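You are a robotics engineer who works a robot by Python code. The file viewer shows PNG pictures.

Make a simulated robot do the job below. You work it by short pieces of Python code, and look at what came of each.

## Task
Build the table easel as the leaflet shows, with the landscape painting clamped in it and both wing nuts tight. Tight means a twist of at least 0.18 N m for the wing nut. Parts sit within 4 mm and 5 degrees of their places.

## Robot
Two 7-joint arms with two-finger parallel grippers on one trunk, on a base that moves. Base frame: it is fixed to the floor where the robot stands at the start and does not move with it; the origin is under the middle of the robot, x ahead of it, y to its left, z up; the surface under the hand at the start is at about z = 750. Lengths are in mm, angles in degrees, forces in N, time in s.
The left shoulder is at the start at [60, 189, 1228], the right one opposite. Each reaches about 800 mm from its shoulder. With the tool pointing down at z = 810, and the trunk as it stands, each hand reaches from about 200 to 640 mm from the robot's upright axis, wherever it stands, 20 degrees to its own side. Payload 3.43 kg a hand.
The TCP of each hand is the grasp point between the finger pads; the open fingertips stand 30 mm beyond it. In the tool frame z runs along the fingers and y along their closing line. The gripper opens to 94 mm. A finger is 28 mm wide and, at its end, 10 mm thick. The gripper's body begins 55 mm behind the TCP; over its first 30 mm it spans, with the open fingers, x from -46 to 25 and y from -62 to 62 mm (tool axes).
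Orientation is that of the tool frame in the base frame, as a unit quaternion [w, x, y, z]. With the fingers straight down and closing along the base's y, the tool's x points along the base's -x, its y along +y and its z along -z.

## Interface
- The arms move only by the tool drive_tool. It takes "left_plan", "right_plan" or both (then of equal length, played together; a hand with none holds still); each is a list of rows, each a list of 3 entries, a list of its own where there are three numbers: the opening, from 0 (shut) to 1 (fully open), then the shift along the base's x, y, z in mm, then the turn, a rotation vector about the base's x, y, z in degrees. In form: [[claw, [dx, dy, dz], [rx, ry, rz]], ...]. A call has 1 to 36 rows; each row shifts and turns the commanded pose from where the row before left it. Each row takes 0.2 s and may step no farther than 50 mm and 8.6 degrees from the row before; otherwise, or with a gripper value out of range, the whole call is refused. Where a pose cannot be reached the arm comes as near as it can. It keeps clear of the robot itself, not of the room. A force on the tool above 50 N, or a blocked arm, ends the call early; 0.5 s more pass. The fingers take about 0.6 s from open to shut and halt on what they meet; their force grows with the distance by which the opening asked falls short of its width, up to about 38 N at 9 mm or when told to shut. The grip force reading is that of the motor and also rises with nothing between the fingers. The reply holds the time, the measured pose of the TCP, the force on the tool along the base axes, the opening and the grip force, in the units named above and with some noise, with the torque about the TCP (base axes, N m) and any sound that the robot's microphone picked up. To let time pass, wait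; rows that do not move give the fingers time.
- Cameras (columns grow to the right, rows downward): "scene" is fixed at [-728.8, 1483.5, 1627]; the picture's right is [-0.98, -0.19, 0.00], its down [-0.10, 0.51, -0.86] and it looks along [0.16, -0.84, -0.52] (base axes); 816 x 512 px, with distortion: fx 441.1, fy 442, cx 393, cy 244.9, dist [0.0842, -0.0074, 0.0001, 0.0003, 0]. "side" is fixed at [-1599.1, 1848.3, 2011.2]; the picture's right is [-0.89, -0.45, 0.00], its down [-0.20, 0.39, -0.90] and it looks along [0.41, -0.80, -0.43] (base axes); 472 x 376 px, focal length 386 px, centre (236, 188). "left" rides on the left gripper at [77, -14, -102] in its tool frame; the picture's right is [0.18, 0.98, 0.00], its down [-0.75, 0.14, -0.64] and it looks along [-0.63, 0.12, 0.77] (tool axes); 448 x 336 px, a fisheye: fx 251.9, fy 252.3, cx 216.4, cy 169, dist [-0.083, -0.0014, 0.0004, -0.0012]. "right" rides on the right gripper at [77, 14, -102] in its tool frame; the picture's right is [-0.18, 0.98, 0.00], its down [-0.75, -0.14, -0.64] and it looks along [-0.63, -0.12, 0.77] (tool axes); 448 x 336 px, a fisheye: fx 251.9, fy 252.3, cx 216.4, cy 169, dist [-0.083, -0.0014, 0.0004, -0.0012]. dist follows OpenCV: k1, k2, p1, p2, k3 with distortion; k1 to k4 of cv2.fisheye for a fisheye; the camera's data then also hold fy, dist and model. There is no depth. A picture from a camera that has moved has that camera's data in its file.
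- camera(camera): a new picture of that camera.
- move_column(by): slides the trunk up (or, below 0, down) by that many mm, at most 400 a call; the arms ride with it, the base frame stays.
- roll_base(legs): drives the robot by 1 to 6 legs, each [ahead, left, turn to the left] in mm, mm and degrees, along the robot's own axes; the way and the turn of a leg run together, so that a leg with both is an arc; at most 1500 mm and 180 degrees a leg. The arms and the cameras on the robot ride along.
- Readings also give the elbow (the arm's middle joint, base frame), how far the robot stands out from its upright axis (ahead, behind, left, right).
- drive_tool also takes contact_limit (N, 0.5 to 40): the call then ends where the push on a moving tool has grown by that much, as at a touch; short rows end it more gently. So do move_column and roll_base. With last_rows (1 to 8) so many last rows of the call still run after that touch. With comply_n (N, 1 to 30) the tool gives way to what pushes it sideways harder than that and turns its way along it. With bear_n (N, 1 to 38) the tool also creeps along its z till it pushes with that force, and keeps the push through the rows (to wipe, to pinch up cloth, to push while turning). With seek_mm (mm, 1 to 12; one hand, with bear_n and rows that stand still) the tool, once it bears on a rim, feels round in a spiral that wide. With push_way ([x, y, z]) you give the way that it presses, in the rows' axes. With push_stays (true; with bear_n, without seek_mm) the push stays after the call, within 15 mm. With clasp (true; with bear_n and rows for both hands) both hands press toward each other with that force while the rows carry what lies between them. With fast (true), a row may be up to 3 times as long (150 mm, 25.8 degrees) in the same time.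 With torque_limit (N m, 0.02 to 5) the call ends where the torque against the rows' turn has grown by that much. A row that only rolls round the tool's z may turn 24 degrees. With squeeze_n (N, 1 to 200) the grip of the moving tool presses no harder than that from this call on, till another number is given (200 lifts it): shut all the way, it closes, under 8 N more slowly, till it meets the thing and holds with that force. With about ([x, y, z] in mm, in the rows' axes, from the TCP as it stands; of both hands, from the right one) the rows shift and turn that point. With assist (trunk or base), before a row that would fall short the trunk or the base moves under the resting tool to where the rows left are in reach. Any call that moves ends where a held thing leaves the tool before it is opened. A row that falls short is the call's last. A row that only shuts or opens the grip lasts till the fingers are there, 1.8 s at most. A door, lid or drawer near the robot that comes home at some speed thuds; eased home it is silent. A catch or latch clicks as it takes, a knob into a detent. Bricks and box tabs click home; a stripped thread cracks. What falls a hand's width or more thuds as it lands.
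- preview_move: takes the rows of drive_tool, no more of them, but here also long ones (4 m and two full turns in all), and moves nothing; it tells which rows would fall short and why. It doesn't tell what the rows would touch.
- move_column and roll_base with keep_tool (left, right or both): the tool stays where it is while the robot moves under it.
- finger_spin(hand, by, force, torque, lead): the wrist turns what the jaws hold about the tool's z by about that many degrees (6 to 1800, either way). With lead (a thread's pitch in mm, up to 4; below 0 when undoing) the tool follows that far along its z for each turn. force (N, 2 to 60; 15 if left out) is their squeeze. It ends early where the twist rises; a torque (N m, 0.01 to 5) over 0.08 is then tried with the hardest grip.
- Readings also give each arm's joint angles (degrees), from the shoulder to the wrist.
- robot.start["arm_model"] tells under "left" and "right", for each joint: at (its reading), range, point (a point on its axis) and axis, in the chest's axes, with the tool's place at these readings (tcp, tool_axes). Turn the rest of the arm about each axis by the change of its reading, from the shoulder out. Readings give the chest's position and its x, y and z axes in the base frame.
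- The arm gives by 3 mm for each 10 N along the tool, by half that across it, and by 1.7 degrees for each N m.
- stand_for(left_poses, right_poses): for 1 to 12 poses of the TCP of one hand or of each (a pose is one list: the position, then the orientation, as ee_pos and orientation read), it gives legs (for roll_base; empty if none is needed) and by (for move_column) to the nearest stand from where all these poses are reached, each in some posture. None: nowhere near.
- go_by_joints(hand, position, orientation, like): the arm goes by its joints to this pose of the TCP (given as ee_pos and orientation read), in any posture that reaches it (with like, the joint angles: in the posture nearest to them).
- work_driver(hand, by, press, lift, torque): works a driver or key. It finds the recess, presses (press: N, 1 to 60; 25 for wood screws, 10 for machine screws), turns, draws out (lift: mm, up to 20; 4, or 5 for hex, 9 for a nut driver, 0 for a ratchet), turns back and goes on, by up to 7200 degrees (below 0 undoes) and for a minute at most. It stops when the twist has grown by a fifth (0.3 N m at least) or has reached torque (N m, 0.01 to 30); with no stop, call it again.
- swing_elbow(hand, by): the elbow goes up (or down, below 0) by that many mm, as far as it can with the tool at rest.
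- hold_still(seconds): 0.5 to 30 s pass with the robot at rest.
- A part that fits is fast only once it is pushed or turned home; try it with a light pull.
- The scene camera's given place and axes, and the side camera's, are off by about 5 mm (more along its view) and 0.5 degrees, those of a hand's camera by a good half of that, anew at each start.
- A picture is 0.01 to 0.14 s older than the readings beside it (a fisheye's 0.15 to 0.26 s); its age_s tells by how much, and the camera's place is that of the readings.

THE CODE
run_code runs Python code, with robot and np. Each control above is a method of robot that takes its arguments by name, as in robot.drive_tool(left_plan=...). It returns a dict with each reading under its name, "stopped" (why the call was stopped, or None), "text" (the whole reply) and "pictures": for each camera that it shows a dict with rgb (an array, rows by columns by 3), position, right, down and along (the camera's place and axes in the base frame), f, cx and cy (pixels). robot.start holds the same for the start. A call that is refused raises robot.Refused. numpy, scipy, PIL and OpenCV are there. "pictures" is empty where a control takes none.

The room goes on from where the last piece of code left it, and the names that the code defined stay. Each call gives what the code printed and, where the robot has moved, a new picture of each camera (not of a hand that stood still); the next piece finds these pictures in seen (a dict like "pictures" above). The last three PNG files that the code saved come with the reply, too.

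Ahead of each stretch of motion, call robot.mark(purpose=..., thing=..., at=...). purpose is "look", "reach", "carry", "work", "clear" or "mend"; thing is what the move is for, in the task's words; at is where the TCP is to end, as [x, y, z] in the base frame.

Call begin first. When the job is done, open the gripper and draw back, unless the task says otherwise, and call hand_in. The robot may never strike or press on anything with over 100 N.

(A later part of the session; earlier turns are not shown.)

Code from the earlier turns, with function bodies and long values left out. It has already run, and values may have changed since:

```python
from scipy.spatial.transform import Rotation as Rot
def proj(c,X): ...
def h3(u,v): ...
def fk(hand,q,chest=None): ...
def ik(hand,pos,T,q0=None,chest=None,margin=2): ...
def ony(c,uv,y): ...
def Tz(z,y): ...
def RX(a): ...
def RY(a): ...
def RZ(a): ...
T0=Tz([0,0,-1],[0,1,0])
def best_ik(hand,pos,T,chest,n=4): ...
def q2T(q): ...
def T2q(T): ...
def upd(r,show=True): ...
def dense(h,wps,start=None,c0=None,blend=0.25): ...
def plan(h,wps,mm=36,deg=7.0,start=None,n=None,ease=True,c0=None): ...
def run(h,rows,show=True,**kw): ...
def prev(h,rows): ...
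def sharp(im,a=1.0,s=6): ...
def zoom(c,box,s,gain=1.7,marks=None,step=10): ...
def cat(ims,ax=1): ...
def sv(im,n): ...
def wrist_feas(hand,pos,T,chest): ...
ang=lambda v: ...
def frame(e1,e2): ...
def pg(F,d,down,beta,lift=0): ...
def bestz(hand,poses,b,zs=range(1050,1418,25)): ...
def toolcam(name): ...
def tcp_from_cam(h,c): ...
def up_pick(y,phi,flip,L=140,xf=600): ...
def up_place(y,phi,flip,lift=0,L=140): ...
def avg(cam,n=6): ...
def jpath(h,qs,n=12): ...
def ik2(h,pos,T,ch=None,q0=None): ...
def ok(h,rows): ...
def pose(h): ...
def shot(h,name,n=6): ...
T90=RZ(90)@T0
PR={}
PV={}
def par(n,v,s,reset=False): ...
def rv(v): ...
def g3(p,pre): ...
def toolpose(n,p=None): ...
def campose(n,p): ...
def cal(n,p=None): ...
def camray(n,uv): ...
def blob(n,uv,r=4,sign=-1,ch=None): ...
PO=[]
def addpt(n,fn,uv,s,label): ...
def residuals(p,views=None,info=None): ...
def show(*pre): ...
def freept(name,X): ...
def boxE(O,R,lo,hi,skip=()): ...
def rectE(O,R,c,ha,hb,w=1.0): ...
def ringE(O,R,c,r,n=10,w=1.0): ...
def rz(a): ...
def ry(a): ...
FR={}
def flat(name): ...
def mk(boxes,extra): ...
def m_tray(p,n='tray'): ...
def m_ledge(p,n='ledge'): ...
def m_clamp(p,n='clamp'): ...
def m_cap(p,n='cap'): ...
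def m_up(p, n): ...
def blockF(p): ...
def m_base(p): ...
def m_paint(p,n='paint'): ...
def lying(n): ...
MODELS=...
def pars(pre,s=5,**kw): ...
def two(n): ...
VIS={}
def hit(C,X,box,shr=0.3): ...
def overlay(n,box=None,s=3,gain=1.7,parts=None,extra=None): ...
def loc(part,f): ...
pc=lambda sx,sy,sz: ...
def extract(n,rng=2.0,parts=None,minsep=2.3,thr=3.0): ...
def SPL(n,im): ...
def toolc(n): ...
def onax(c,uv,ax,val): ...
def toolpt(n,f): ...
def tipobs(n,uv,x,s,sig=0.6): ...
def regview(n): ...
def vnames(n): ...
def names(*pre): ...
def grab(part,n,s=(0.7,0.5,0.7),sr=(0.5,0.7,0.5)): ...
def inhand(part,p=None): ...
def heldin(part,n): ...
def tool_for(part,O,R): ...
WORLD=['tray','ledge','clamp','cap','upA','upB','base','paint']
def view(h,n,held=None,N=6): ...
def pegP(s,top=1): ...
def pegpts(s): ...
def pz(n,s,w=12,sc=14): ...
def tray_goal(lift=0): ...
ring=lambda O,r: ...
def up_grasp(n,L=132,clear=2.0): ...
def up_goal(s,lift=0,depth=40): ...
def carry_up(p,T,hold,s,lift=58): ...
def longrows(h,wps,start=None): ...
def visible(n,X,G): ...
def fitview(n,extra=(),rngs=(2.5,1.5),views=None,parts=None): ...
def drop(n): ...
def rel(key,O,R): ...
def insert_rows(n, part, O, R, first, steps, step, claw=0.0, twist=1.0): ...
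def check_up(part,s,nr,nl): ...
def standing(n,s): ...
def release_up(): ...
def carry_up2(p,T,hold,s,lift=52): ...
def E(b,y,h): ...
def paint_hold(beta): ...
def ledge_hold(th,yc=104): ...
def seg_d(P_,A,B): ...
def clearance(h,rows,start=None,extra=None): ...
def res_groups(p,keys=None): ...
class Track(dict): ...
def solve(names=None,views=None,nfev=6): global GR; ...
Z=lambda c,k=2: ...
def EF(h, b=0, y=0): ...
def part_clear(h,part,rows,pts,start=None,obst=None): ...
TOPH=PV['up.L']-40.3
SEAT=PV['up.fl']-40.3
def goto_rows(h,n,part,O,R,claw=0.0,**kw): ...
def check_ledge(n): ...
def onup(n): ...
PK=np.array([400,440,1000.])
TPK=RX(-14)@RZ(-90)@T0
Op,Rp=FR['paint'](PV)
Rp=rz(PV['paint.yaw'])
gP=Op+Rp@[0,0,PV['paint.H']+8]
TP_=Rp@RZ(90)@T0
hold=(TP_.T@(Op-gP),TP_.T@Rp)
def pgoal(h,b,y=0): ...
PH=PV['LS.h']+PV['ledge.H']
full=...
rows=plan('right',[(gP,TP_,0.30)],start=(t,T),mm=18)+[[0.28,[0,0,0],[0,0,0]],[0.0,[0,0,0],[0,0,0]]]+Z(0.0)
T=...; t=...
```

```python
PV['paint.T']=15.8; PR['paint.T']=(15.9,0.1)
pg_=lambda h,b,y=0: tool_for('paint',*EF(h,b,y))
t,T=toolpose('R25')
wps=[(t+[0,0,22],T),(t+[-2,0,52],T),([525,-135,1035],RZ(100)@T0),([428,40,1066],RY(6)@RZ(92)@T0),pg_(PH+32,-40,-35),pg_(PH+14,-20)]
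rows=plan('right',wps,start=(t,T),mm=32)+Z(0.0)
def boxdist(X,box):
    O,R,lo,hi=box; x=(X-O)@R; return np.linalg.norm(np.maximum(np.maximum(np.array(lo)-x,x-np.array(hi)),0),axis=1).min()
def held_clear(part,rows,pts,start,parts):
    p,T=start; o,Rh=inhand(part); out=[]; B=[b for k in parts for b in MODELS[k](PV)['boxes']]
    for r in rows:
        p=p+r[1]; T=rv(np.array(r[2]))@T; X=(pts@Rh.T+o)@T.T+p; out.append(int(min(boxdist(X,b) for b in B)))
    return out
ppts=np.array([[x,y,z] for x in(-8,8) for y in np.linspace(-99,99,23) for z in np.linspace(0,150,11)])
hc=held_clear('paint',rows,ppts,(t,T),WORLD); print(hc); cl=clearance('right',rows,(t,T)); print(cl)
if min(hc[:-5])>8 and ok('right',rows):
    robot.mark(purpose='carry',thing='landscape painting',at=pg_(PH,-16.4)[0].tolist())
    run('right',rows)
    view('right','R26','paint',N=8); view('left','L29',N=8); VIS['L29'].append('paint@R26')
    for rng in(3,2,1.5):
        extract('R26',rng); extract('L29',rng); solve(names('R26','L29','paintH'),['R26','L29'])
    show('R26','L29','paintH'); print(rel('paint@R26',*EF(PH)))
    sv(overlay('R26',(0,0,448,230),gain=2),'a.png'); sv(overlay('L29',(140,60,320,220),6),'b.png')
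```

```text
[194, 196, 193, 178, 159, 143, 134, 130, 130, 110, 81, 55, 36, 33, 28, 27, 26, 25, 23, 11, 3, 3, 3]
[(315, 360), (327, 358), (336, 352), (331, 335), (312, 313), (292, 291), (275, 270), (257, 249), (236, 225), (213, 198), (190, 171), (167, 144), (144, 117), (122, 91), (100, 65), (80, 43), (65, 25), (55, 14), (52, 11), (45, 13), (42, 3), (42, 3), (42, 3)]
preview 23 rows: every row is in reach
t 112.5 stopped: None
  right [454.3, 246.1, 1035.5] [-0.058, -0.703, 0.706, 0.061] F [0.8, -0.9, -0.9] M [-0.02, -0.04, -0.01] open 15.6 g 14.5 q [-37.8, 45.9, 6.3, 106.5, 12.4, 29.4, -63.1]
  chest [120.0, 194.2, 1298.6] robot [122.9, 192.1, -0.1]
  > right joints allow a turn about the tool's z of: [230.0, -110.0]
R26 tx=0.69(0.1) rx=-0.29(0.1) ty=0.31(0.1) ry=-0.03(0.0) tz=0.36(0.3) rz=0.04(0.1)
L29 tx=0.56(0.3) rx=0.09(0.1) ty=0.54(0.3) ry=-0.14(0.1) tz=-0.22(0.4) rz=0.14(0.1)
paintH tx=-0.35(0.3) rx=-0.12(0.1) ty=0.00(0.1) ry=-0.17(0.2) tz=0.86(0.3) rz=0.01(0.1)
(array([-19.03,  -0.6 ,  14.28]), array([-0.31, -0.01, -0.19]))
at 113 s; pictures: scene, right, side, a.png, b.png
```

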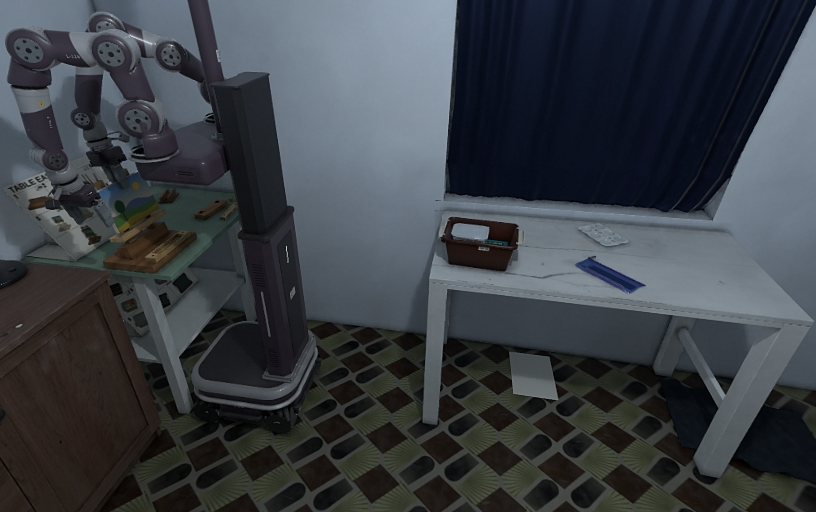

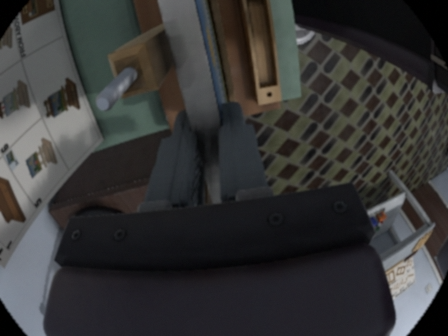

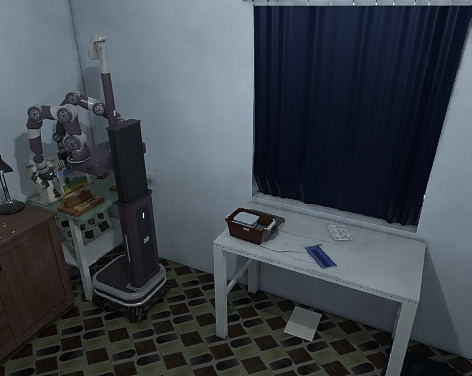

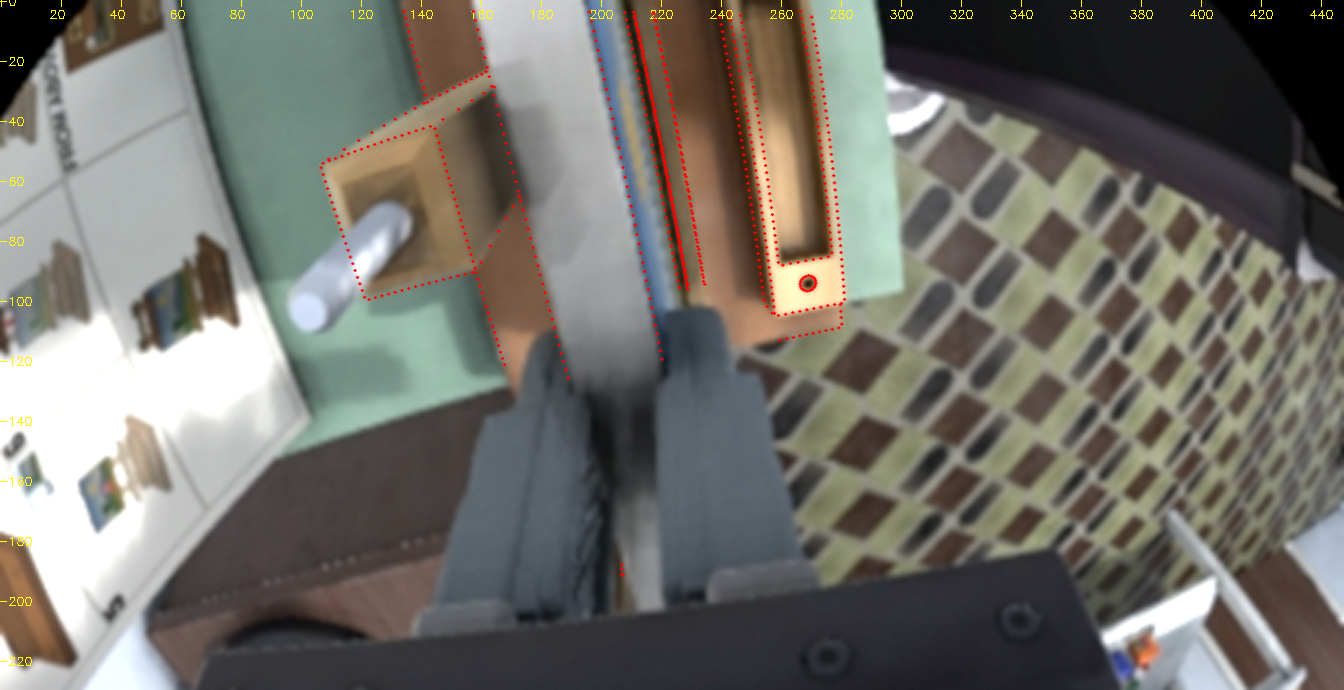

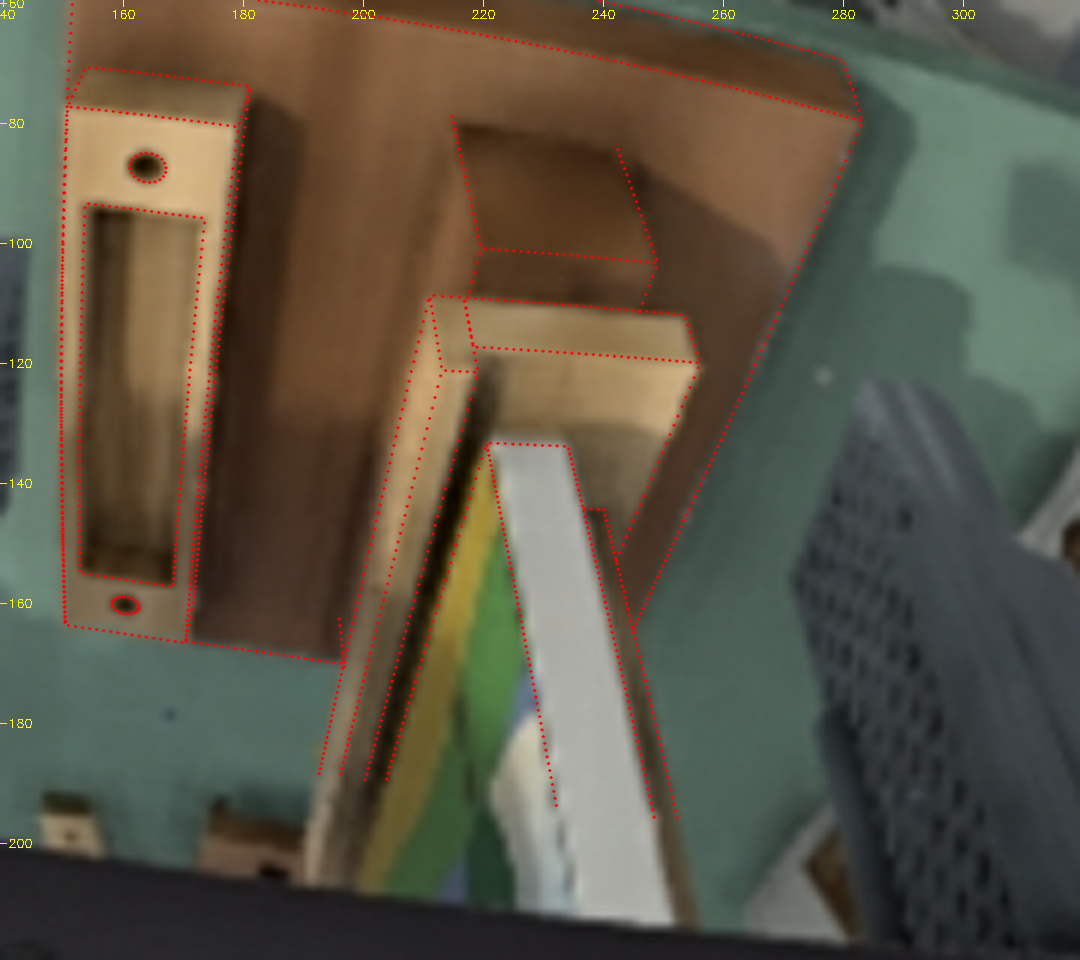

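```python
O,R=EF(PH,-16.6,0)
t,T=toolpose('R26'); g1,T1_=tool_for('paint',O+R[:,2]*8-R[:,0]*0.8,R); g2,_=tool_for('paint',O+R[:,2]*2.5,R)
rows=[[0.0,(g1-t).tolist(),Rot.from_matrix(T1_@T.T).as_rotvec(degrees=True).tolist()],[0.0,(g2-g1).tolist(),[0,0,0]]]+[[0.0,(-R[:,2]*1.5).tolist(),[0,0,0]]]*4
robot.mark(purpose='carry',thing='landscape painting',at=tool_for('paint',O,R)[0].tolist())
run('right',rows,contact_limit=3.5); upd(robot.hold_still(seconds=0.5),['right'])
view('right','R27','paint',N=8); view('left','L30',N=8); VIS['L30'].append('paint@R27')
for rng in(2.5,1.5):
    extract('R27',rng); extract('L30',rng); solve(names('R27','L30','paintH'),['R26','L29','R27','L30'])
show('R27','L30','paintH'); print(rel('paint@R27',*EF(PH)))
sv(cat([overlay('R27',(80,0,260,150),4.4,gain=2),overlay('L30',(190,100,280,210),6)]),'a.png')
```

```text
t 114.4 stopped: stopped in row 6 (right hand): the force on the tool changed by as much as was asked; the commanded pose now lies on the row's line, as far along as the tool got
  right [454.4, 246.3, 1022.4] [-0.06, -0.703, 0.706, 0.06] F [-0.4, 0.5, -0.3] M [0.0, 0.01, -0.02] open 15.6 g 15.4 q [-37.9, 47.6, 7.1, 105.6, 13.0, 27.9, -63.8]
  chest [120.4, 194.4, 1298.5] robot [122.9, 192.1, -0.1]
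  > right joints allow a turn about the tool's z of: [230.0, -100.0]
  > stopped in row 6 (right hand): the force on the tool changed by as much as was asked; the commanded pose now lies on the row's line, as far along as the tool got
t 114.9 stopped: None
  right [454.3, 246.3, 1022.4] [-0.06, -0.703, 0.706, 0.06] F [0.1, 0.7, -1.2] M [0.02, -0.01, 0.0] open 15.6 g 14.9 q [-37.9, 47.5, 7.1, 105.6, 13.0, 27.9, -63.8]
  chest [120.4, 194.5, 1298.6] robot [122.9, 192.1, -0.1]
R27 tx=-0.62(0.1) rx=-0.28(0.1) ty=0.82(0.1) ry=-0.06(0.0) tz=0.09(0.3) rz=0.05(0.1)
L30 tx=0.16(0.3) rx=0.03(0.1) ty=0.35(0.3) ry=-0.08(0.1) tz=-0.29(0.4) rz=0.09(0.1)
paintH tx=-0.25(0.3) rx=-0.14(0.1) ty=-0.02(0.1) ry=-0.27(0.2) tz=1.13(0.3) rz=-0.02(0.1)
(array([-17.9 ,  -0.47,   1.25]), array([-0.21,  0.03, -0.2 ]))
at 115 s; pictures: scene, right, side, a.png
```

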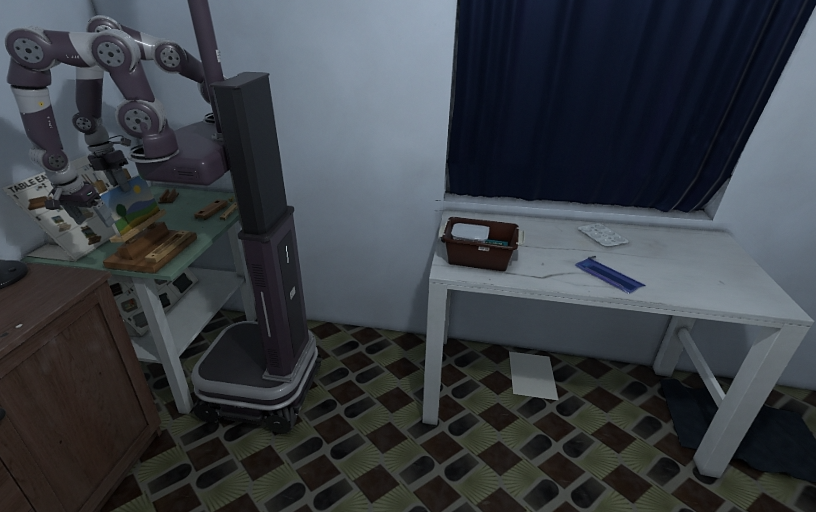

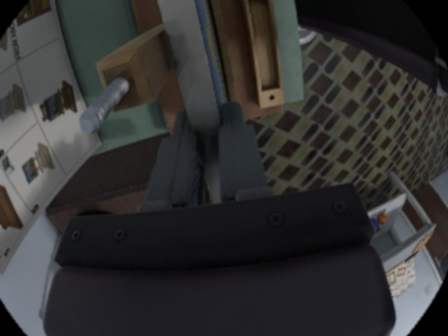

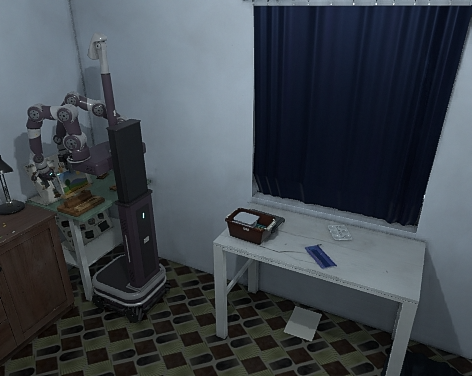

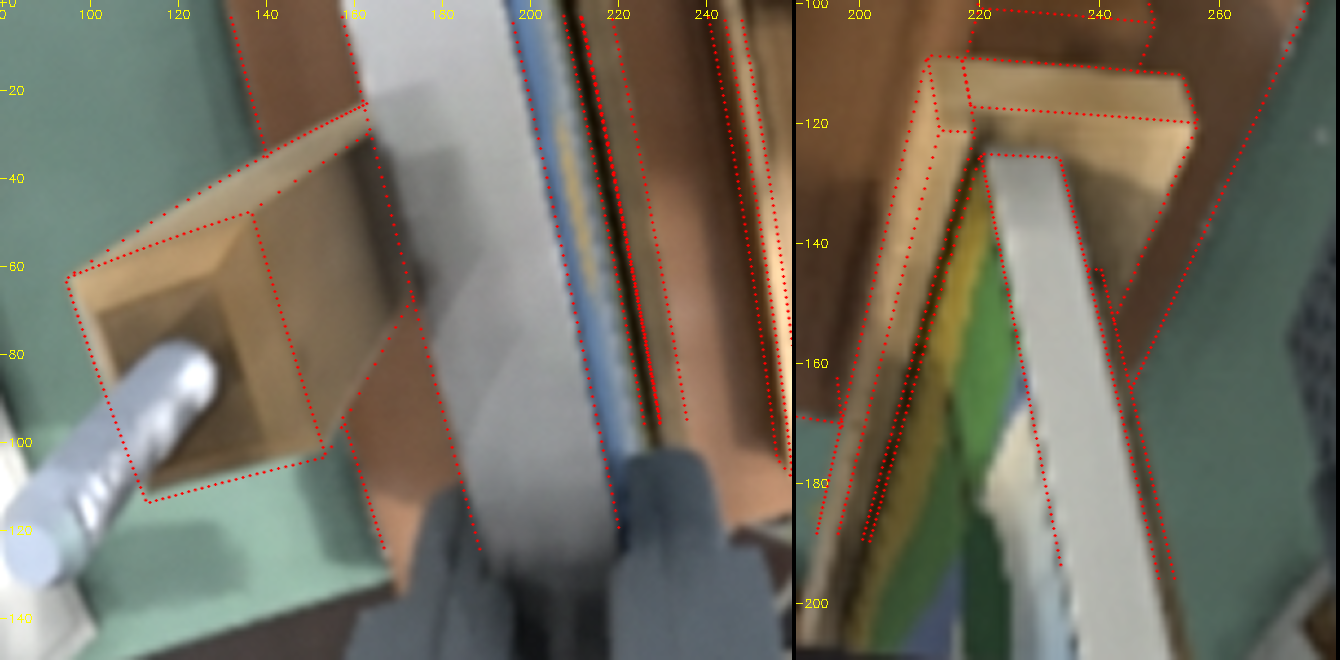

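```python
O,R=EF(PH)
robot.mark(purpose='carry',thing='landscape painting',at=tool_for('paint',*EF(PH+1,-16.4))[0].tolist())
run('right',[[0.0,(R@[1.6,0.3,-0.3]).tolist(),(R@[0.1,0,0.2]).tolist()]]+Z(0.0,1))
t,T=pose('right')
robot.mark(purpose='clear',thing='landscape painting',at=(t+R[:,2]*42).tolist())
run('right',[[0.24,[0,0,0],[0,0,0]],[0.36,[0,0,0],[0,0,0]],[0.38,(R@[0,0,6]).tolist(),[0,0,0]],[0.38,(R@[0,0,16]).tolist(),[0,0,0]],[0.38,(R@[0,0,20]).tolist(),[0,0,0]]],squeeze_n=200)
pars('PS',s=1.5,h=PH+1.2,b=-16.3,y=0,rx=0,ry=0,rz=0); FR['PS']=onup('PS'); MODELS['PS']=lambda p:m_paint(p,'PS'); WORLD.append('PS')
Oc,Rc_=FR['clamp'](PV); gC=Oc+Rc_@[(PV['clamp.b']-PV['clamp.f'])/2,0,35.5]; TC=Rc_@T90; print(gC)
t,T=pose('right')
wps=[(t+[-48,-25,10],RY(7)@RZ(89)@T0,0.45),([385,60,1020],RY(3)@RZ(87)@T0,0.58),([387,-80,900],TC,0.68),(gC+[0,0,45],TC,0.68)]
rows=plan('right',wps,start=(t,T))+Z(0.68)
def hand_clear(h,rows,start,parts):
    p,T=start; out=[]; B=[b for k in parts for b in MODELS[k](PV)['boxes']]; sy=-14 if h=='left' else 14
    B+=[(*EF(TOPH,0,s*55),[-3,-3,0],[3,3,27]) for s in(1,-1)]
    for r in rows:
        p=p+r[1]; T=rv(np.array(r[2]))@T
        X=np.array([[x,y,z] for x in(-25,-12,0,12,25) for y in np.linspace(-52,52,9) for z in(-52,-80,-105)]+[[-46,y,z] for y in(-20,0,20) for z in(-55,-105)]+[[x,y*(r[0]*47+k),z] for x in(-14,0,14) for y in(-1,1) for k in(0,14) for z in(30,15,0,-15,-30)]+[[x,sy+y,z] for x,z in((70,-92),(105,-110),(85,-135),(55,-118)) for y in(-15,15)])@T.T+p
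        out.append(int(min(boxdist(X,b) for b in B)))
    return out
hc=hand_clear('right',rows,(t,T),WORLD); print(hc)
if min(hc)>8 and ok('right',rows):
    robot.mark(purpose='reach',thing='clamp bar',at=gC.tolist())
    run('right',rows)
    view('right','R28',N=8); fitview('R28'); sv(overlay('R28',(0,0,448,230),gain=2),'a.png')
    view('left','L31',N=8); fitview('L31',('PS','LS')); show('PS','LS'); sv(overlay('L31',(140,60,320,220),6),'b.png')
```

```text
t 115.6 stopped: None
  right [454.4, 246.6, 1022.8] [0.06, 0.706, -0.703, -0.062] F [1.1, -0.9, 1.0] M [-0.16, 0.02, 0.01] open 15.6 g 15.1 q [-37.8, 47.8, 7.0, 105.2, 13.1, 28.3, -64.5]
  chest [120.2, 194.4, 1298.6] robot [122.9, 192.0, -0.1]
  > right joints allow a turn about the tool's z of: [230.0, -100.0]
t 117.9 stopped: None
  right [463.4, 247.0, 1061.4] [0.057, 0.706, -0.703, -0.062] F [0.6, 0.3, -0.5] M [-0.02, 0.0, 0.01] open 35.7 g 0.0 q [-37.1, 42.8, 5.2, 106.5, 11.3, 33.5, -63.0]
  chest [120.3, 194.4, 1298.6] robot [122.9, 192.1, -0.1]
  > right joints allow a turn about the tool's z of: [230.0, -110.0]
[ 388.99976162 -109.09365421  784.43419296]
[16, 18, 18, 17, 19, 46, 77, 90, 110, 136, 132, 106, 77, 44, 29, 29, 29]
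preview 17 rows: every row is in reach
t 121.4 stopped: None
  right [388.3, -109.1, 830.3] [0.001, -0.67, 0.742, 0.0] F [-0.2, 0.3, 0.3] M [0.02, 0.0, 0.02] open 64.0 g 0.1 q [28.8, 38.5, 75.6, 71.4, -1.0, -5.6, -112.0]
  chest [121.1, 194.0, 1281.5] robot [122.9, 192.1, -0.1]
  > right joints allow a turn about the tool's z of: [360.0, -220.0]
PS h=42.56(1.4) b=-18.83(0.6) y=-0.70(1.4) rx=0.26(1.4) ry=0.81(0.7) rz=-1.02(0.4)
LS h=28.34(0.9) b=-0.25(0.4) y=-0.09(0.5) rx=0.03(0.4) ry=-0.31(0.5) rz=-0.16(0.2)
at 121 s; pictures: scene, right, side, a.png, b.png
```

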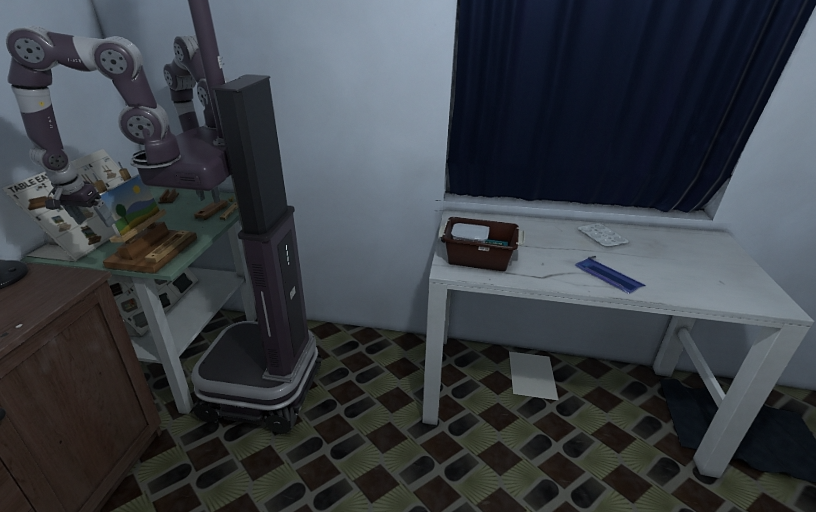

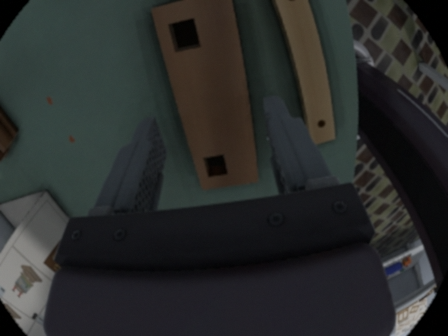

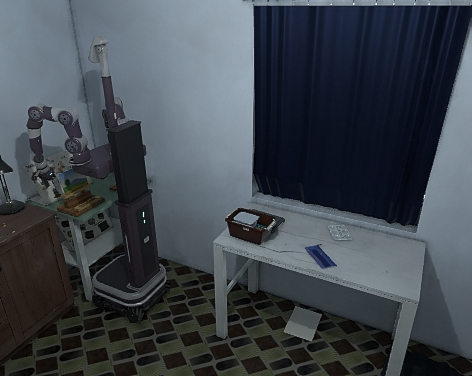

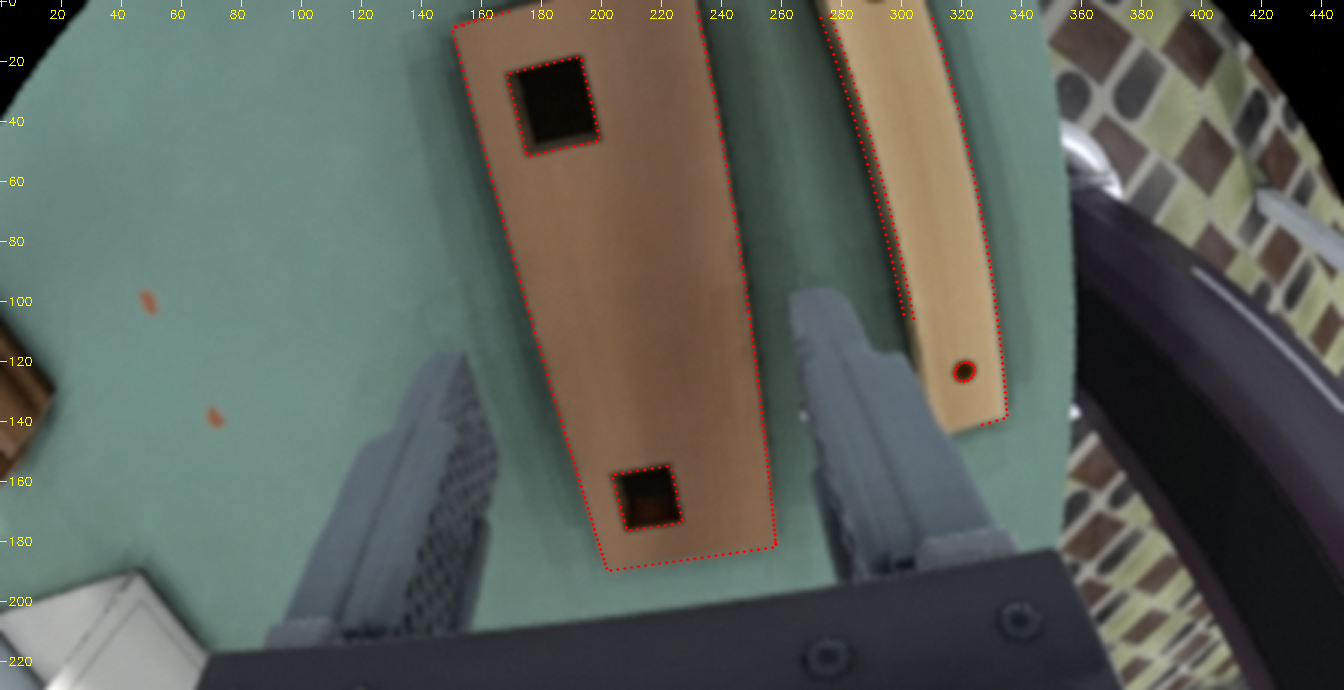

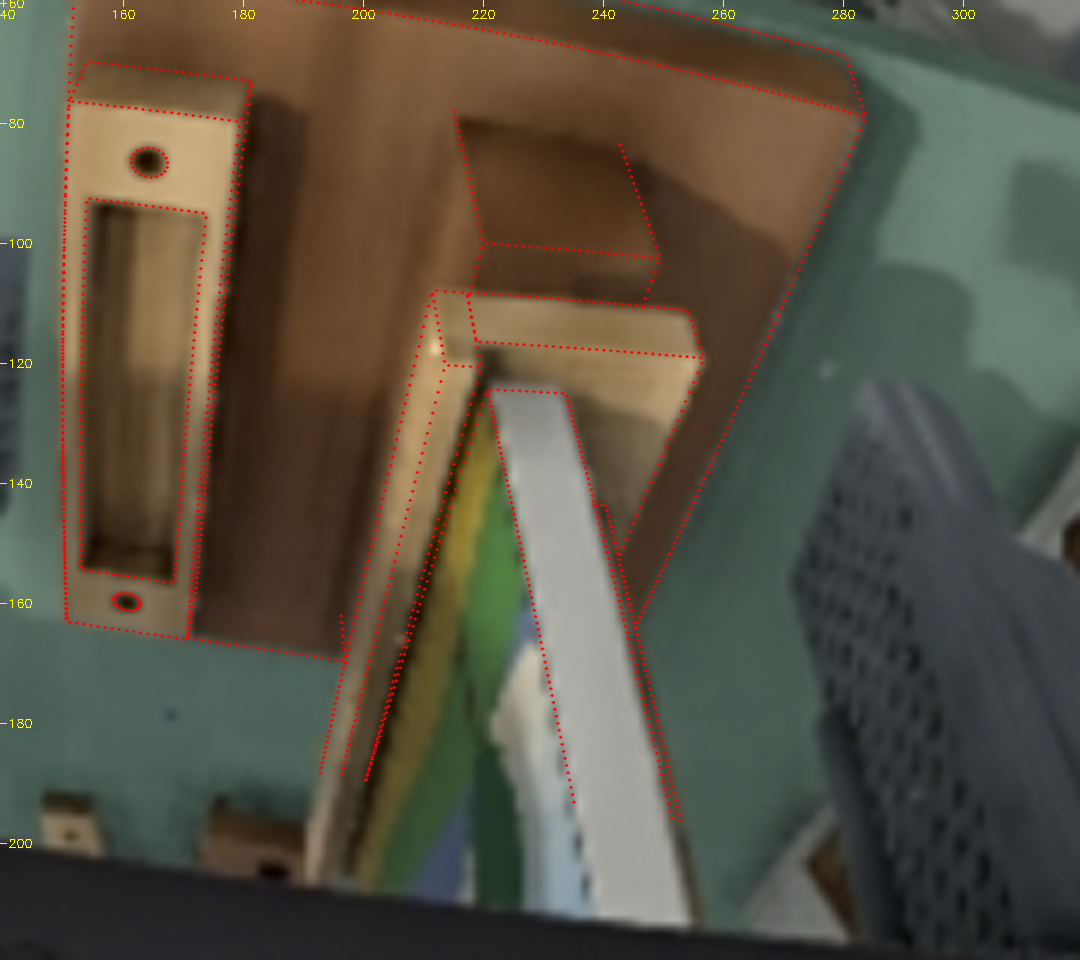

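```python
solve(names('R28','clamp','cap'),['R28','R15','R16','L17','R1','R2','R21','R0','L21']); show('clamp','cap','R28')
Oc,Rc_=FR['clamp'](PV); gC=Oc+Rc_@[(PV['clamp.b']-PV['clamp.f'])/2,-1,36]; TC=Rc_@T90
t,T=toolpose('R28'); print((t-gC).round(2))
rows=plan('right',[(gC,TC,0.66)],start=(t,T),mm=20)+[[0.62,[0,0,0],[0,0,0]],[0.0,[0,0,0],[0,0,0]]]+Z(0.0)
hold=(TC.T@(Oc-gC),TC.T@Rc_)
def cg(h,b=0,y=0):
    O,R=EF(h,b,y); T=R@hold[1].T; return O-T@hold[0],T
good=ok('right',longrows('right',[(gC,TC),(gC+[0,0,60],TC),([410,20,1040],RY(4)@RZ(87)@T0),cg(TOPH+62,-25,-60),cg(TOPH+40),cg(187)]))
if good and ok('right',rows):
    robot.mark(purpose='reach',thing='clamp bar',at=gC.tolist())
    run('right',rows,squeeze_n=30)
    view('right','R29',N=8); fitview('R29',parts=['cap','base','trayS']); t,T=toolpose('R29'); print((t-gC).round(2),Rot.from_matrix(T@TC.T).as_rotvec(degrees=True).round(2))
    grab('clamp','R29',s=(0.7,1.0,0.7),sr=(0.3,0.25,0.4)); WORLD.remove('clamp'); VIS['R29']=WORLD+[heldin('clamp','R29')]
    fitview('R29',('clampH',)); show('R29','clampH'); print(inhand('clamp'))
    sv(overlay('R29',(0,0,448,230),gain=2),'a.png')
```

```text
clamp x=397.30(0.1) y=-109.93(0.1) yaw=-5.78(0.1) L=159.86(0.1) H=22.02(0.0) f=33.94(0.1) b=17.13(0.1) hx=16.47(0.1) hy=20.66(0.1)
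cap x=310.70(0.1) y=-121.27(0.1) yaw=3.92(0.1) L=150.13(0.3) W=24.32(0.2) H=11.79(0.1) r=3.38(0.1)
R28 tx=0.75(0.2) rx=0.04(0.1) ty=-0.55(0.2) ry=0.02(0.1) tz=0.15(0.2) rz=-0.02(0.1)
[ 0.38  0.41 45.52]
preview 6 rows: every row is in reach
preview 8 rows: every row is in reach
t 123.9 stopped: None
  right [388.1, -110.5, 786.4] [-0.003, -0.67, 0.742, -0.001] F [-0.7, -0.5, -0.2] M [0.0, -0.03, -0.01] open 50.5 g 29.3 q [28.7, 50.2, 73.7, 62.6, 3.4, -6.5, -116.3]
  chest [121.3, 193.8, 1281.5] robot [122.9, 192.1, -0.1]
  > right joints allow a turn about the tool's z of: [360.0, -220.0]
[-0.09 -1.65  1.61] [-0.3   0.24 -0.06]
in hand [-2.87 -8.46 37.56]
R29 tx=0.40(0.2) rx=0.02(0.1) ty=0.08(0.2) ry=0.03(0.1) tz=0.43(0.3) rz=-0.02(0.1)
clampH tx=1.07(0.1) rx=0.00(0.3) ty=-0.02(0.2) ry=0.06(0.2) tz=-0.75(0.3) rz=0.02(0.2)
(array([-1.78286426, -8.47525204, 36.82105719]), array([[-7.33801911e-04, -9.99989017e-01,  4.62887438e-03],
       [-9.99993213e-01,  7.50502041e-04,  3.60711196e-03],
       [-3.61054633e-03, -4.62619606e-03, -9.99982781e-01]]))
at 124 s; pictures: scene, right, side, a.png
```

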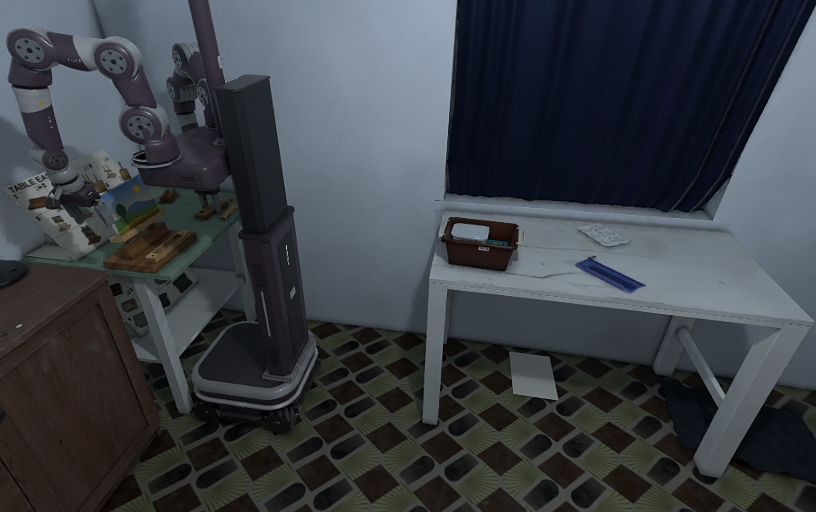

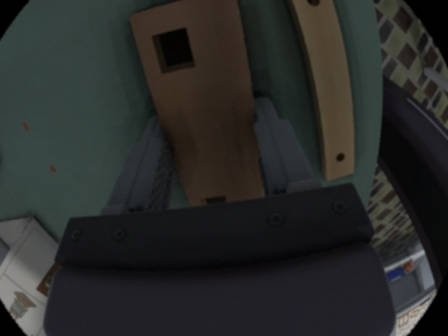

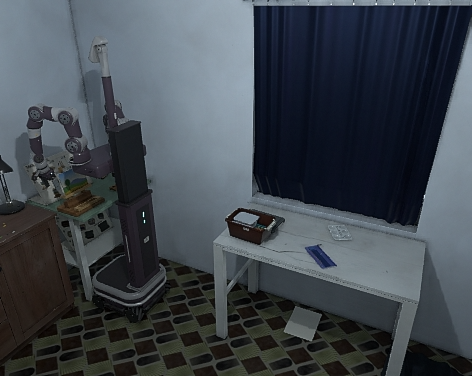

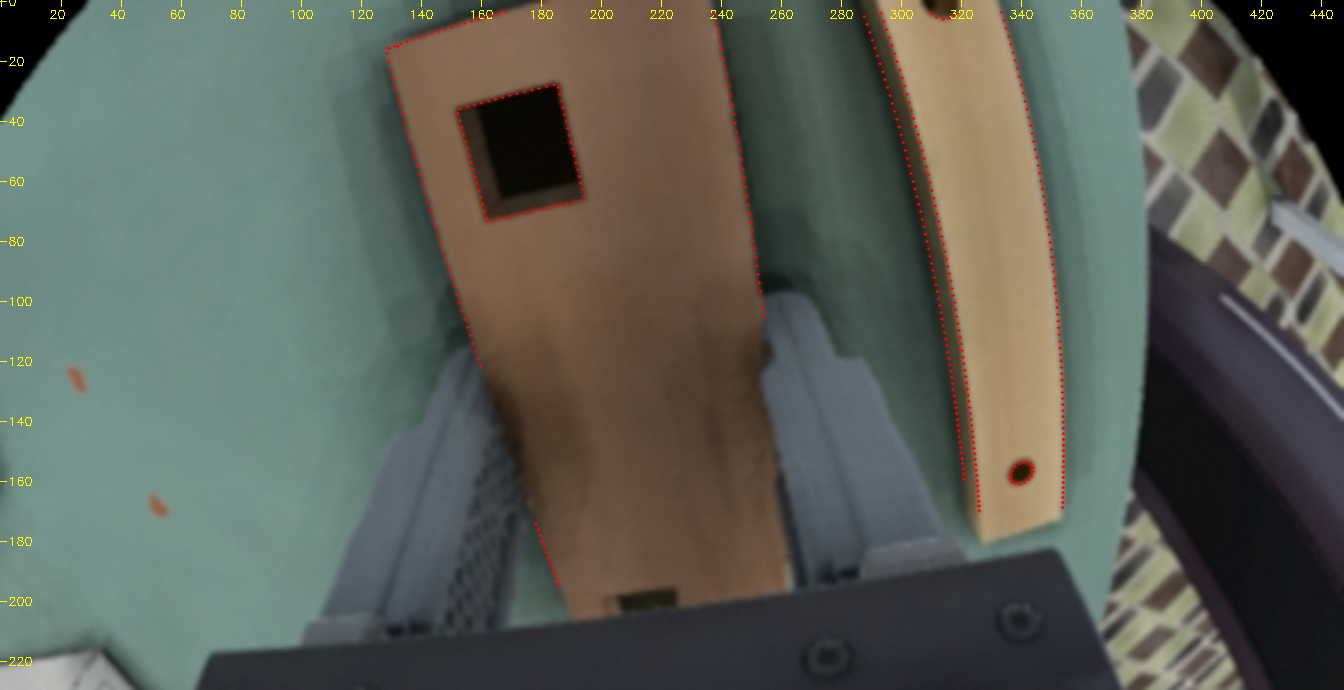

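```python
par('up.tip',294,3,True)
def studtip(n): return loc(n,lambda p:[0,0,p['up.tip']])
addpt('R26',studtip('UR'),(103.4,104.0),0.7,'stud'); addpt('R27',studtip('UR'),(87.0,126.0),0.7,'stud')
addpt('L24',studtip('UL'),(217.2,175.8),0.7,'stud'); addpt('L25',studtip('UL'),(217.0,175.8),0.7,'stud'); addpt('L26',studtip('UL'),(213.0,202.3),0.7,'stud')
addpt('S5',studtip('UR'),(119.0,161.7),0.7,'stud') if False else None
for k in('UL.ry','UR.ry'): PR[k]=(0,0.6)
print(solve(nfev=4)); show('left','right','table','base','up','UL','UR','LS','PS','clampH')
print([studtip(n)(PV).round(2) for n in('UL','UR')],EF(PV['up.tip']-40.3)[0])
info=[]; residuals(PV,['R26','R27','L24','L25','L26'],info); print([i for i in info if i[1]=='stud'])
TOPH=PV['up.L']-PV['UR.d']; TIPH=PV['up.tip']-PV['UR.d']; print(TOPH,TIPH)
cg=lambda h,b=0,y=0: tool_for('clamp',*EF(h,b,y))
t,T=toolpose('R29')
wps=[(t+[0,2,55],T),([405,-5,1030],RY(4)@RZ(87)@T0),cg(TIPH+32,-30,-75),cg(TIPH+20,-6,-12),cg(TIPH+4)]
rows=plan('right',wps,start=(t,T),mm=34)+Z(0.0)
MODELS['studs']=lambda p:{'boxes':[(*EF(TOPH,0,s*55),[-3,-3,0],[3,3,TIPH-TOPH]) for s in(1,-1)],'edges':[]}
cpts=np.array([[x,y,z] for x in(-34,-17,0,17) for y in np.linspace(-80,80,17) for z in(0,22)])
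hc=held_clear('clamp',rows,cpts,(t,T),WORLD+['studs']); print(hc); print(hand_clear('right',rows,(t,T),WORLD)); ok('right',rows)
```

```text
1434.0309902407762
left tx=1.17(0.2) rx=-0.35(0.0) ty=2.00(0.3) ry=0.13(0.0) tz=-1.21(0.3) rz=-0.05(0.1)
right tx=-2.60(0.2) rx=-0.43(0.0) ty=1.57(0.2) ry=0.01(0.0) tz=-1.09(0.2) rz=-0.18(0.0)
table z=749.08(0.2)
base x=437.37(0.2) y=246.62(0.2) yaw=-0.42(0.0) zs=824.81(0.2) lean=9.67(0.1) pegs=169.54(0.2) f=120.77(0.1) b=67.27(0.1) L=248.49(0.2) H=29.45(0.2) bw=39.70(0.1) bl=199.57(0.2) hx=15.76(0.1) hy=27.87(0.2) s=109.91(0.1)
up t=15.92(0.1) fw=28.21(0.1) sw=20.24(0.1) fl=68.72(0.3) L=266.41(0.5) tip=294.37(0.6)
UL rx=0.09(0.1) ry=0.38(0.1) tx=-0.12(0.1) ty=-0.13(0.1) d=40.26(0.4)
UR rx=0.06(0.1) ry=0.26(0.1) tx=-0.02(0.1) ty=-0.03(0.1) d=40.61(0.5)
LS h=28.05(0.4) b=0.03(0.2) y=-0.50(0.4) rx=-0.03(0.2) ry=-0.86(0.3) rz=-0.04(0.1)
PS h=42.46(1.4) b=-18.99(0.6) y=-0.43(1.4) rx=0.40(1.4) ry=0.47(0.7) rz=-1.01(0.4)
clampH tx=1.14(0.2) rx=0.01(0.3) ty=-0.03(0.2) ry=0.07(0.2) tz=-0.91(0.4) rz=0.05(0.2)
[array([ 482.26,  300.67, 1075.  ]), array([ 480.93,  191.03, 1074.74])] [ 481.46972453  246.13681363 1075.02980221]
[('R26', 'stud', 1.85), ('R27', 'stud', 1.64), ('L24', 'stud', 2.02), ('L25', 'stud', 1.94), ('L26', 'stud', 3.02)]
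225.8034417473671 253.76225036273897
[29, 50, 79, 111, 134, 123, 102, 80, 58, 36, 37, 33, 26, 32, 33, 28, 17, 4, 4, 4]
[52, 69, 95, 124, 155, 160, 141, 128, 123, 104, 87, 81, 72, 53, 44, 36, 37, 38, 38, 38]
preview 20 rows: every row is in reach
at 124 s; pictures: scene, side
```

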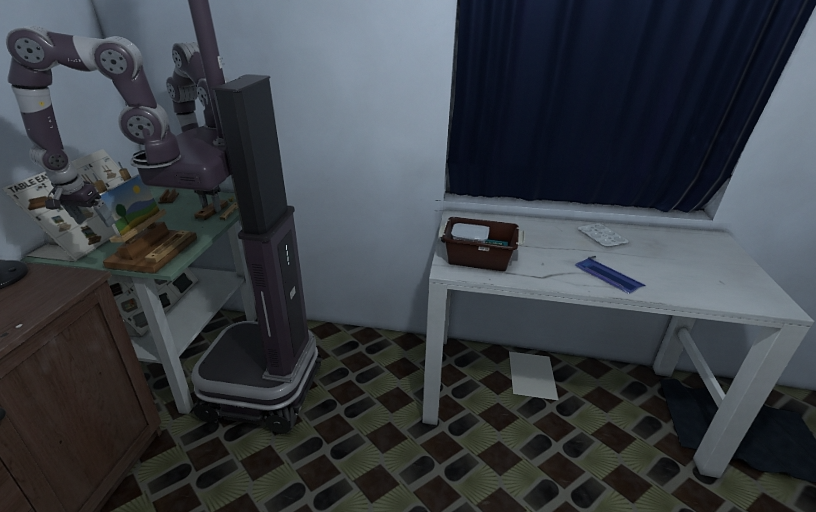

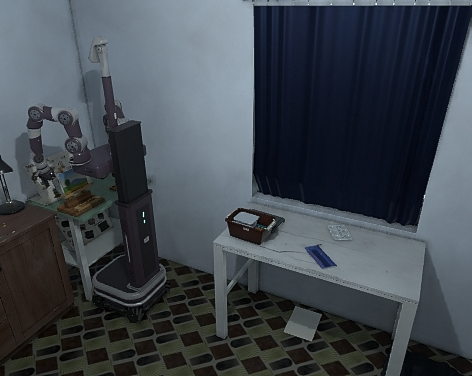

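```python
for o in PO:
    if o[4]=='stud': print(o[0],(proj(cal(o[0]),o[1](PV))[0]-o[5]).round(1))
robot.mark(purpose='carry',thing='clamp bar',at=cg(187)[0].tolist())
run('right',rows)
view('right','R30','clamp',N=8); fitview('R30',('clampH',),views=['R29','R30']); show('R30','clampH'); print(rel('clamp@R30',*EF(TOPH)))
sv(overlay('R30',(0,0,448,230),gain=2,extra=np.array([studtip(n)(PV) for n in('UL','UR')])),'a.png')
```

```text
R26 [-0.4 -1.8]
R27 [ 0.5 -1.6]
L24 [-0.5  2. ]
L25 [-0.7  1.8]
L26 [-0.4  3. ]
t 128.2 stopped: None
  right [478.9, 245.8, 1117.9] [-0.061, -0.701, 0.708, 0.061] F [0.1, 0.2, -0.2] M [0.02, -0.02, -0.02] open 50.5 g 28.9 q [-35.6, 45.7, -15.1, 113.6, 8.4, 44.2, -60.3]
  chest [121.2, 195.0, 1290.8] robot [122.9, 192.0, -0.1]
  > right joints allow a turn about the tool's z of: [230.0, -110.0]
R30 tx=-0.13(0.5) rx=0.09(0.1) ty=0.26(0.5) ry=0.07(0.1) tz=0.22(0.5) rz=-0.08(0.1)
clampH tx=1.03(0.1) rx=0.00(0.3) ty=-0.05(0.1) ry=0.06(0.2) tz=-0.87(0.3) rz=0.09(0.2)
(array([-1.4 ,  0.4 , 31.09]), array([ 0.23, -0.1 , -0.24]))
at 128 s; pictures: scene, right, side, a.png
```

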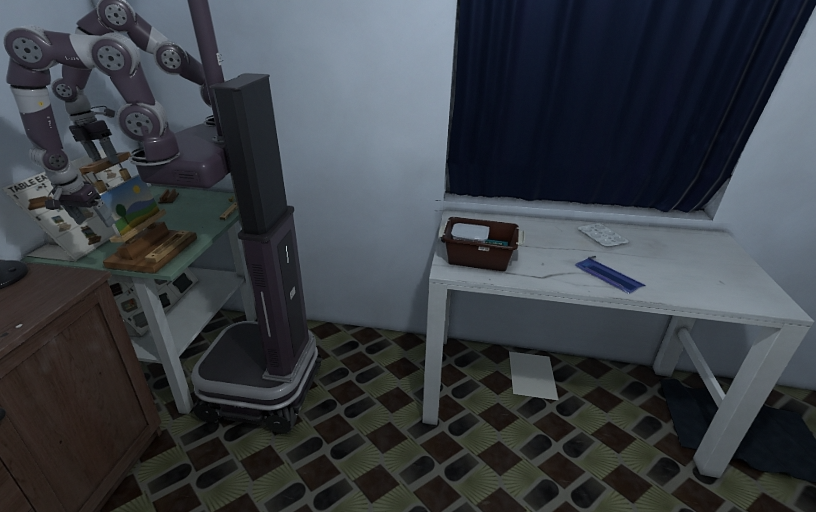

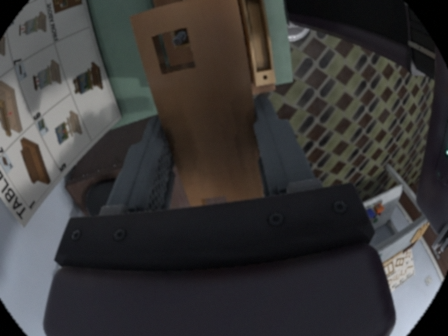

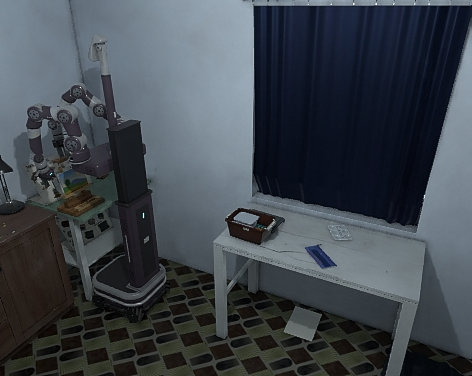

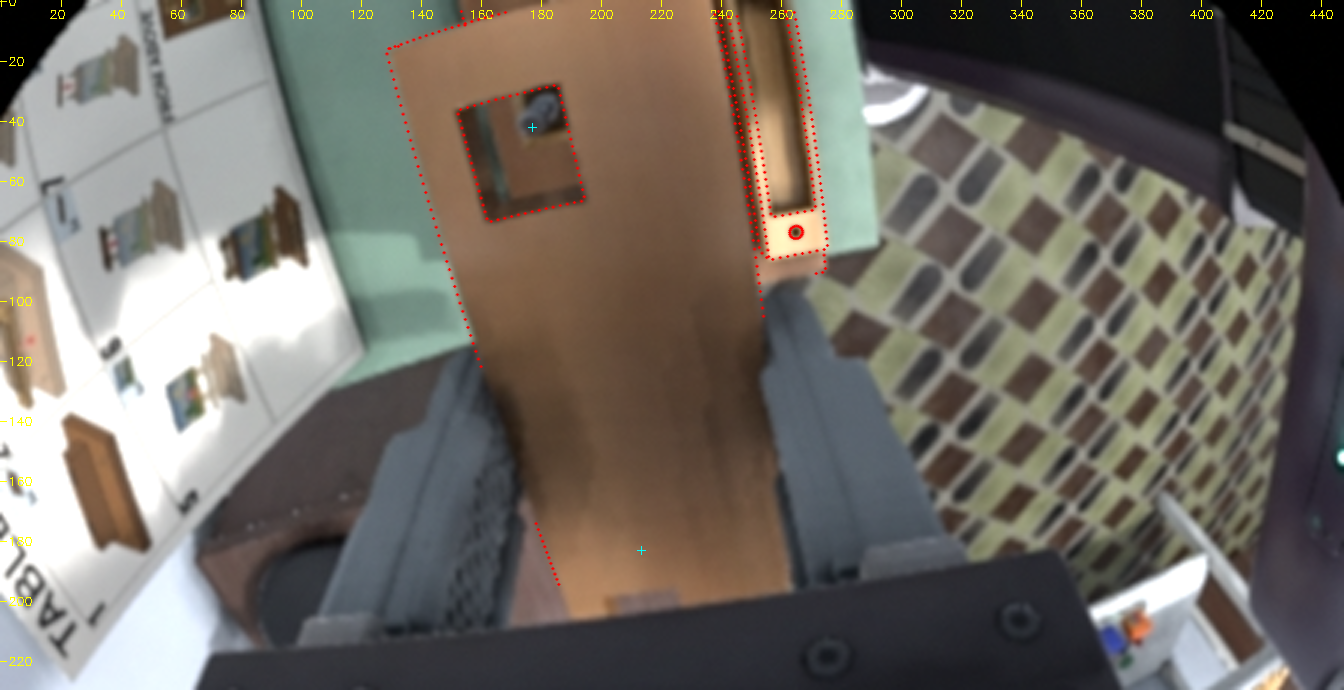

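```python
addpt('R30',studtip('UR'),(177.3,40.8),0.5,'stud')
solve(names('R30','R26','R27','UR')+['up.tip'],['R26','R27','R30']); show('R30','UR'); print(PV['up.tip'],rel('clamp@R30',*EF(TOPH)))
O,R=EF(TOPH); TIPH=PV['up.tip']-PV['UR.d']
rows=insert_rows('R30','clamp',O,R,25,3,8)+Z(0.0); print(np.round(rows[0][1],2),np.round(rows[0][2],2))
robot.mark(purpose='carry',thing='clamp bar',at=cg(187)[0].tolist())
run('right',rows)
view('right','R31','clamp',N=8); fitview('R31'); show('R31'); print(rel('clamp@R31',*EF(TOPH)))
ex=np.array([loc('UR',lambda p,z=z,a=a:[2.9*np.cos(a),2.9*np.sin(a),z])(PV) for z in(PV['up.tip'],) for a in np.arange(8)*np.pi/4]+[loc('UR',lambda p,x=x,y=y:[x,y,270.])(PV) for x in(-5,5) for y in(-7,7)])
sv(cat([overlay('R31',(120,0,300,215),3.4,gain=2,extra=ex),overlay('R31',(145,20,205,85),11,gain=2.5,extra=ex)]),'a.png')
```

```text
R30 tx=0.08(0.3) rx=0.05(0.1) ty=0.57(0.3) ry=0.10(0.1) tz=0.24(0.5) rz=-0.04(0.1)
UR rx=0.08(0.1) ry=0.24(0.1) tx=0.01(0.1) ty=-0.04(0.1) d=40.74(0.4)
294.88251476309534 (array([-1.16,  0.72, 31.15]), array([ 0.18, -0.06, -0.22]))
[ 0.12 -0.63 -6.25] [-0.14  0.06  0.24]
t 129.6 stopped: None
  right [475.3, 245.1, 1086.2] [-0.063, -0.703, 0.706, 0.061] F [0.6, -0.4, -0.9] M [-0.03, 0.0, -0.01] open 50.5 g 29.2 q [-35.8, 49.6, -12.6, 113.2, 9.3, 38.4, -61.9]
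  chest [120.9, 196.3, 1298.4] robot [122.9, 192.1, -0.1]
  > right joints allow a turn about the tool's z of: [230.0, -110.0]
R31 tx=-0.80(0.5) rx=-0.04(0.1) ty=-0.04(0.5) ry=0.27(0.1) tz=0.16(0.5) rz=-0.04(0.1)
(array([1.43, 0.59, 1.06]), array([-0.  ,  0.06,  0.28]))
at 130 s; pictures: scene, right, side, a.png
```

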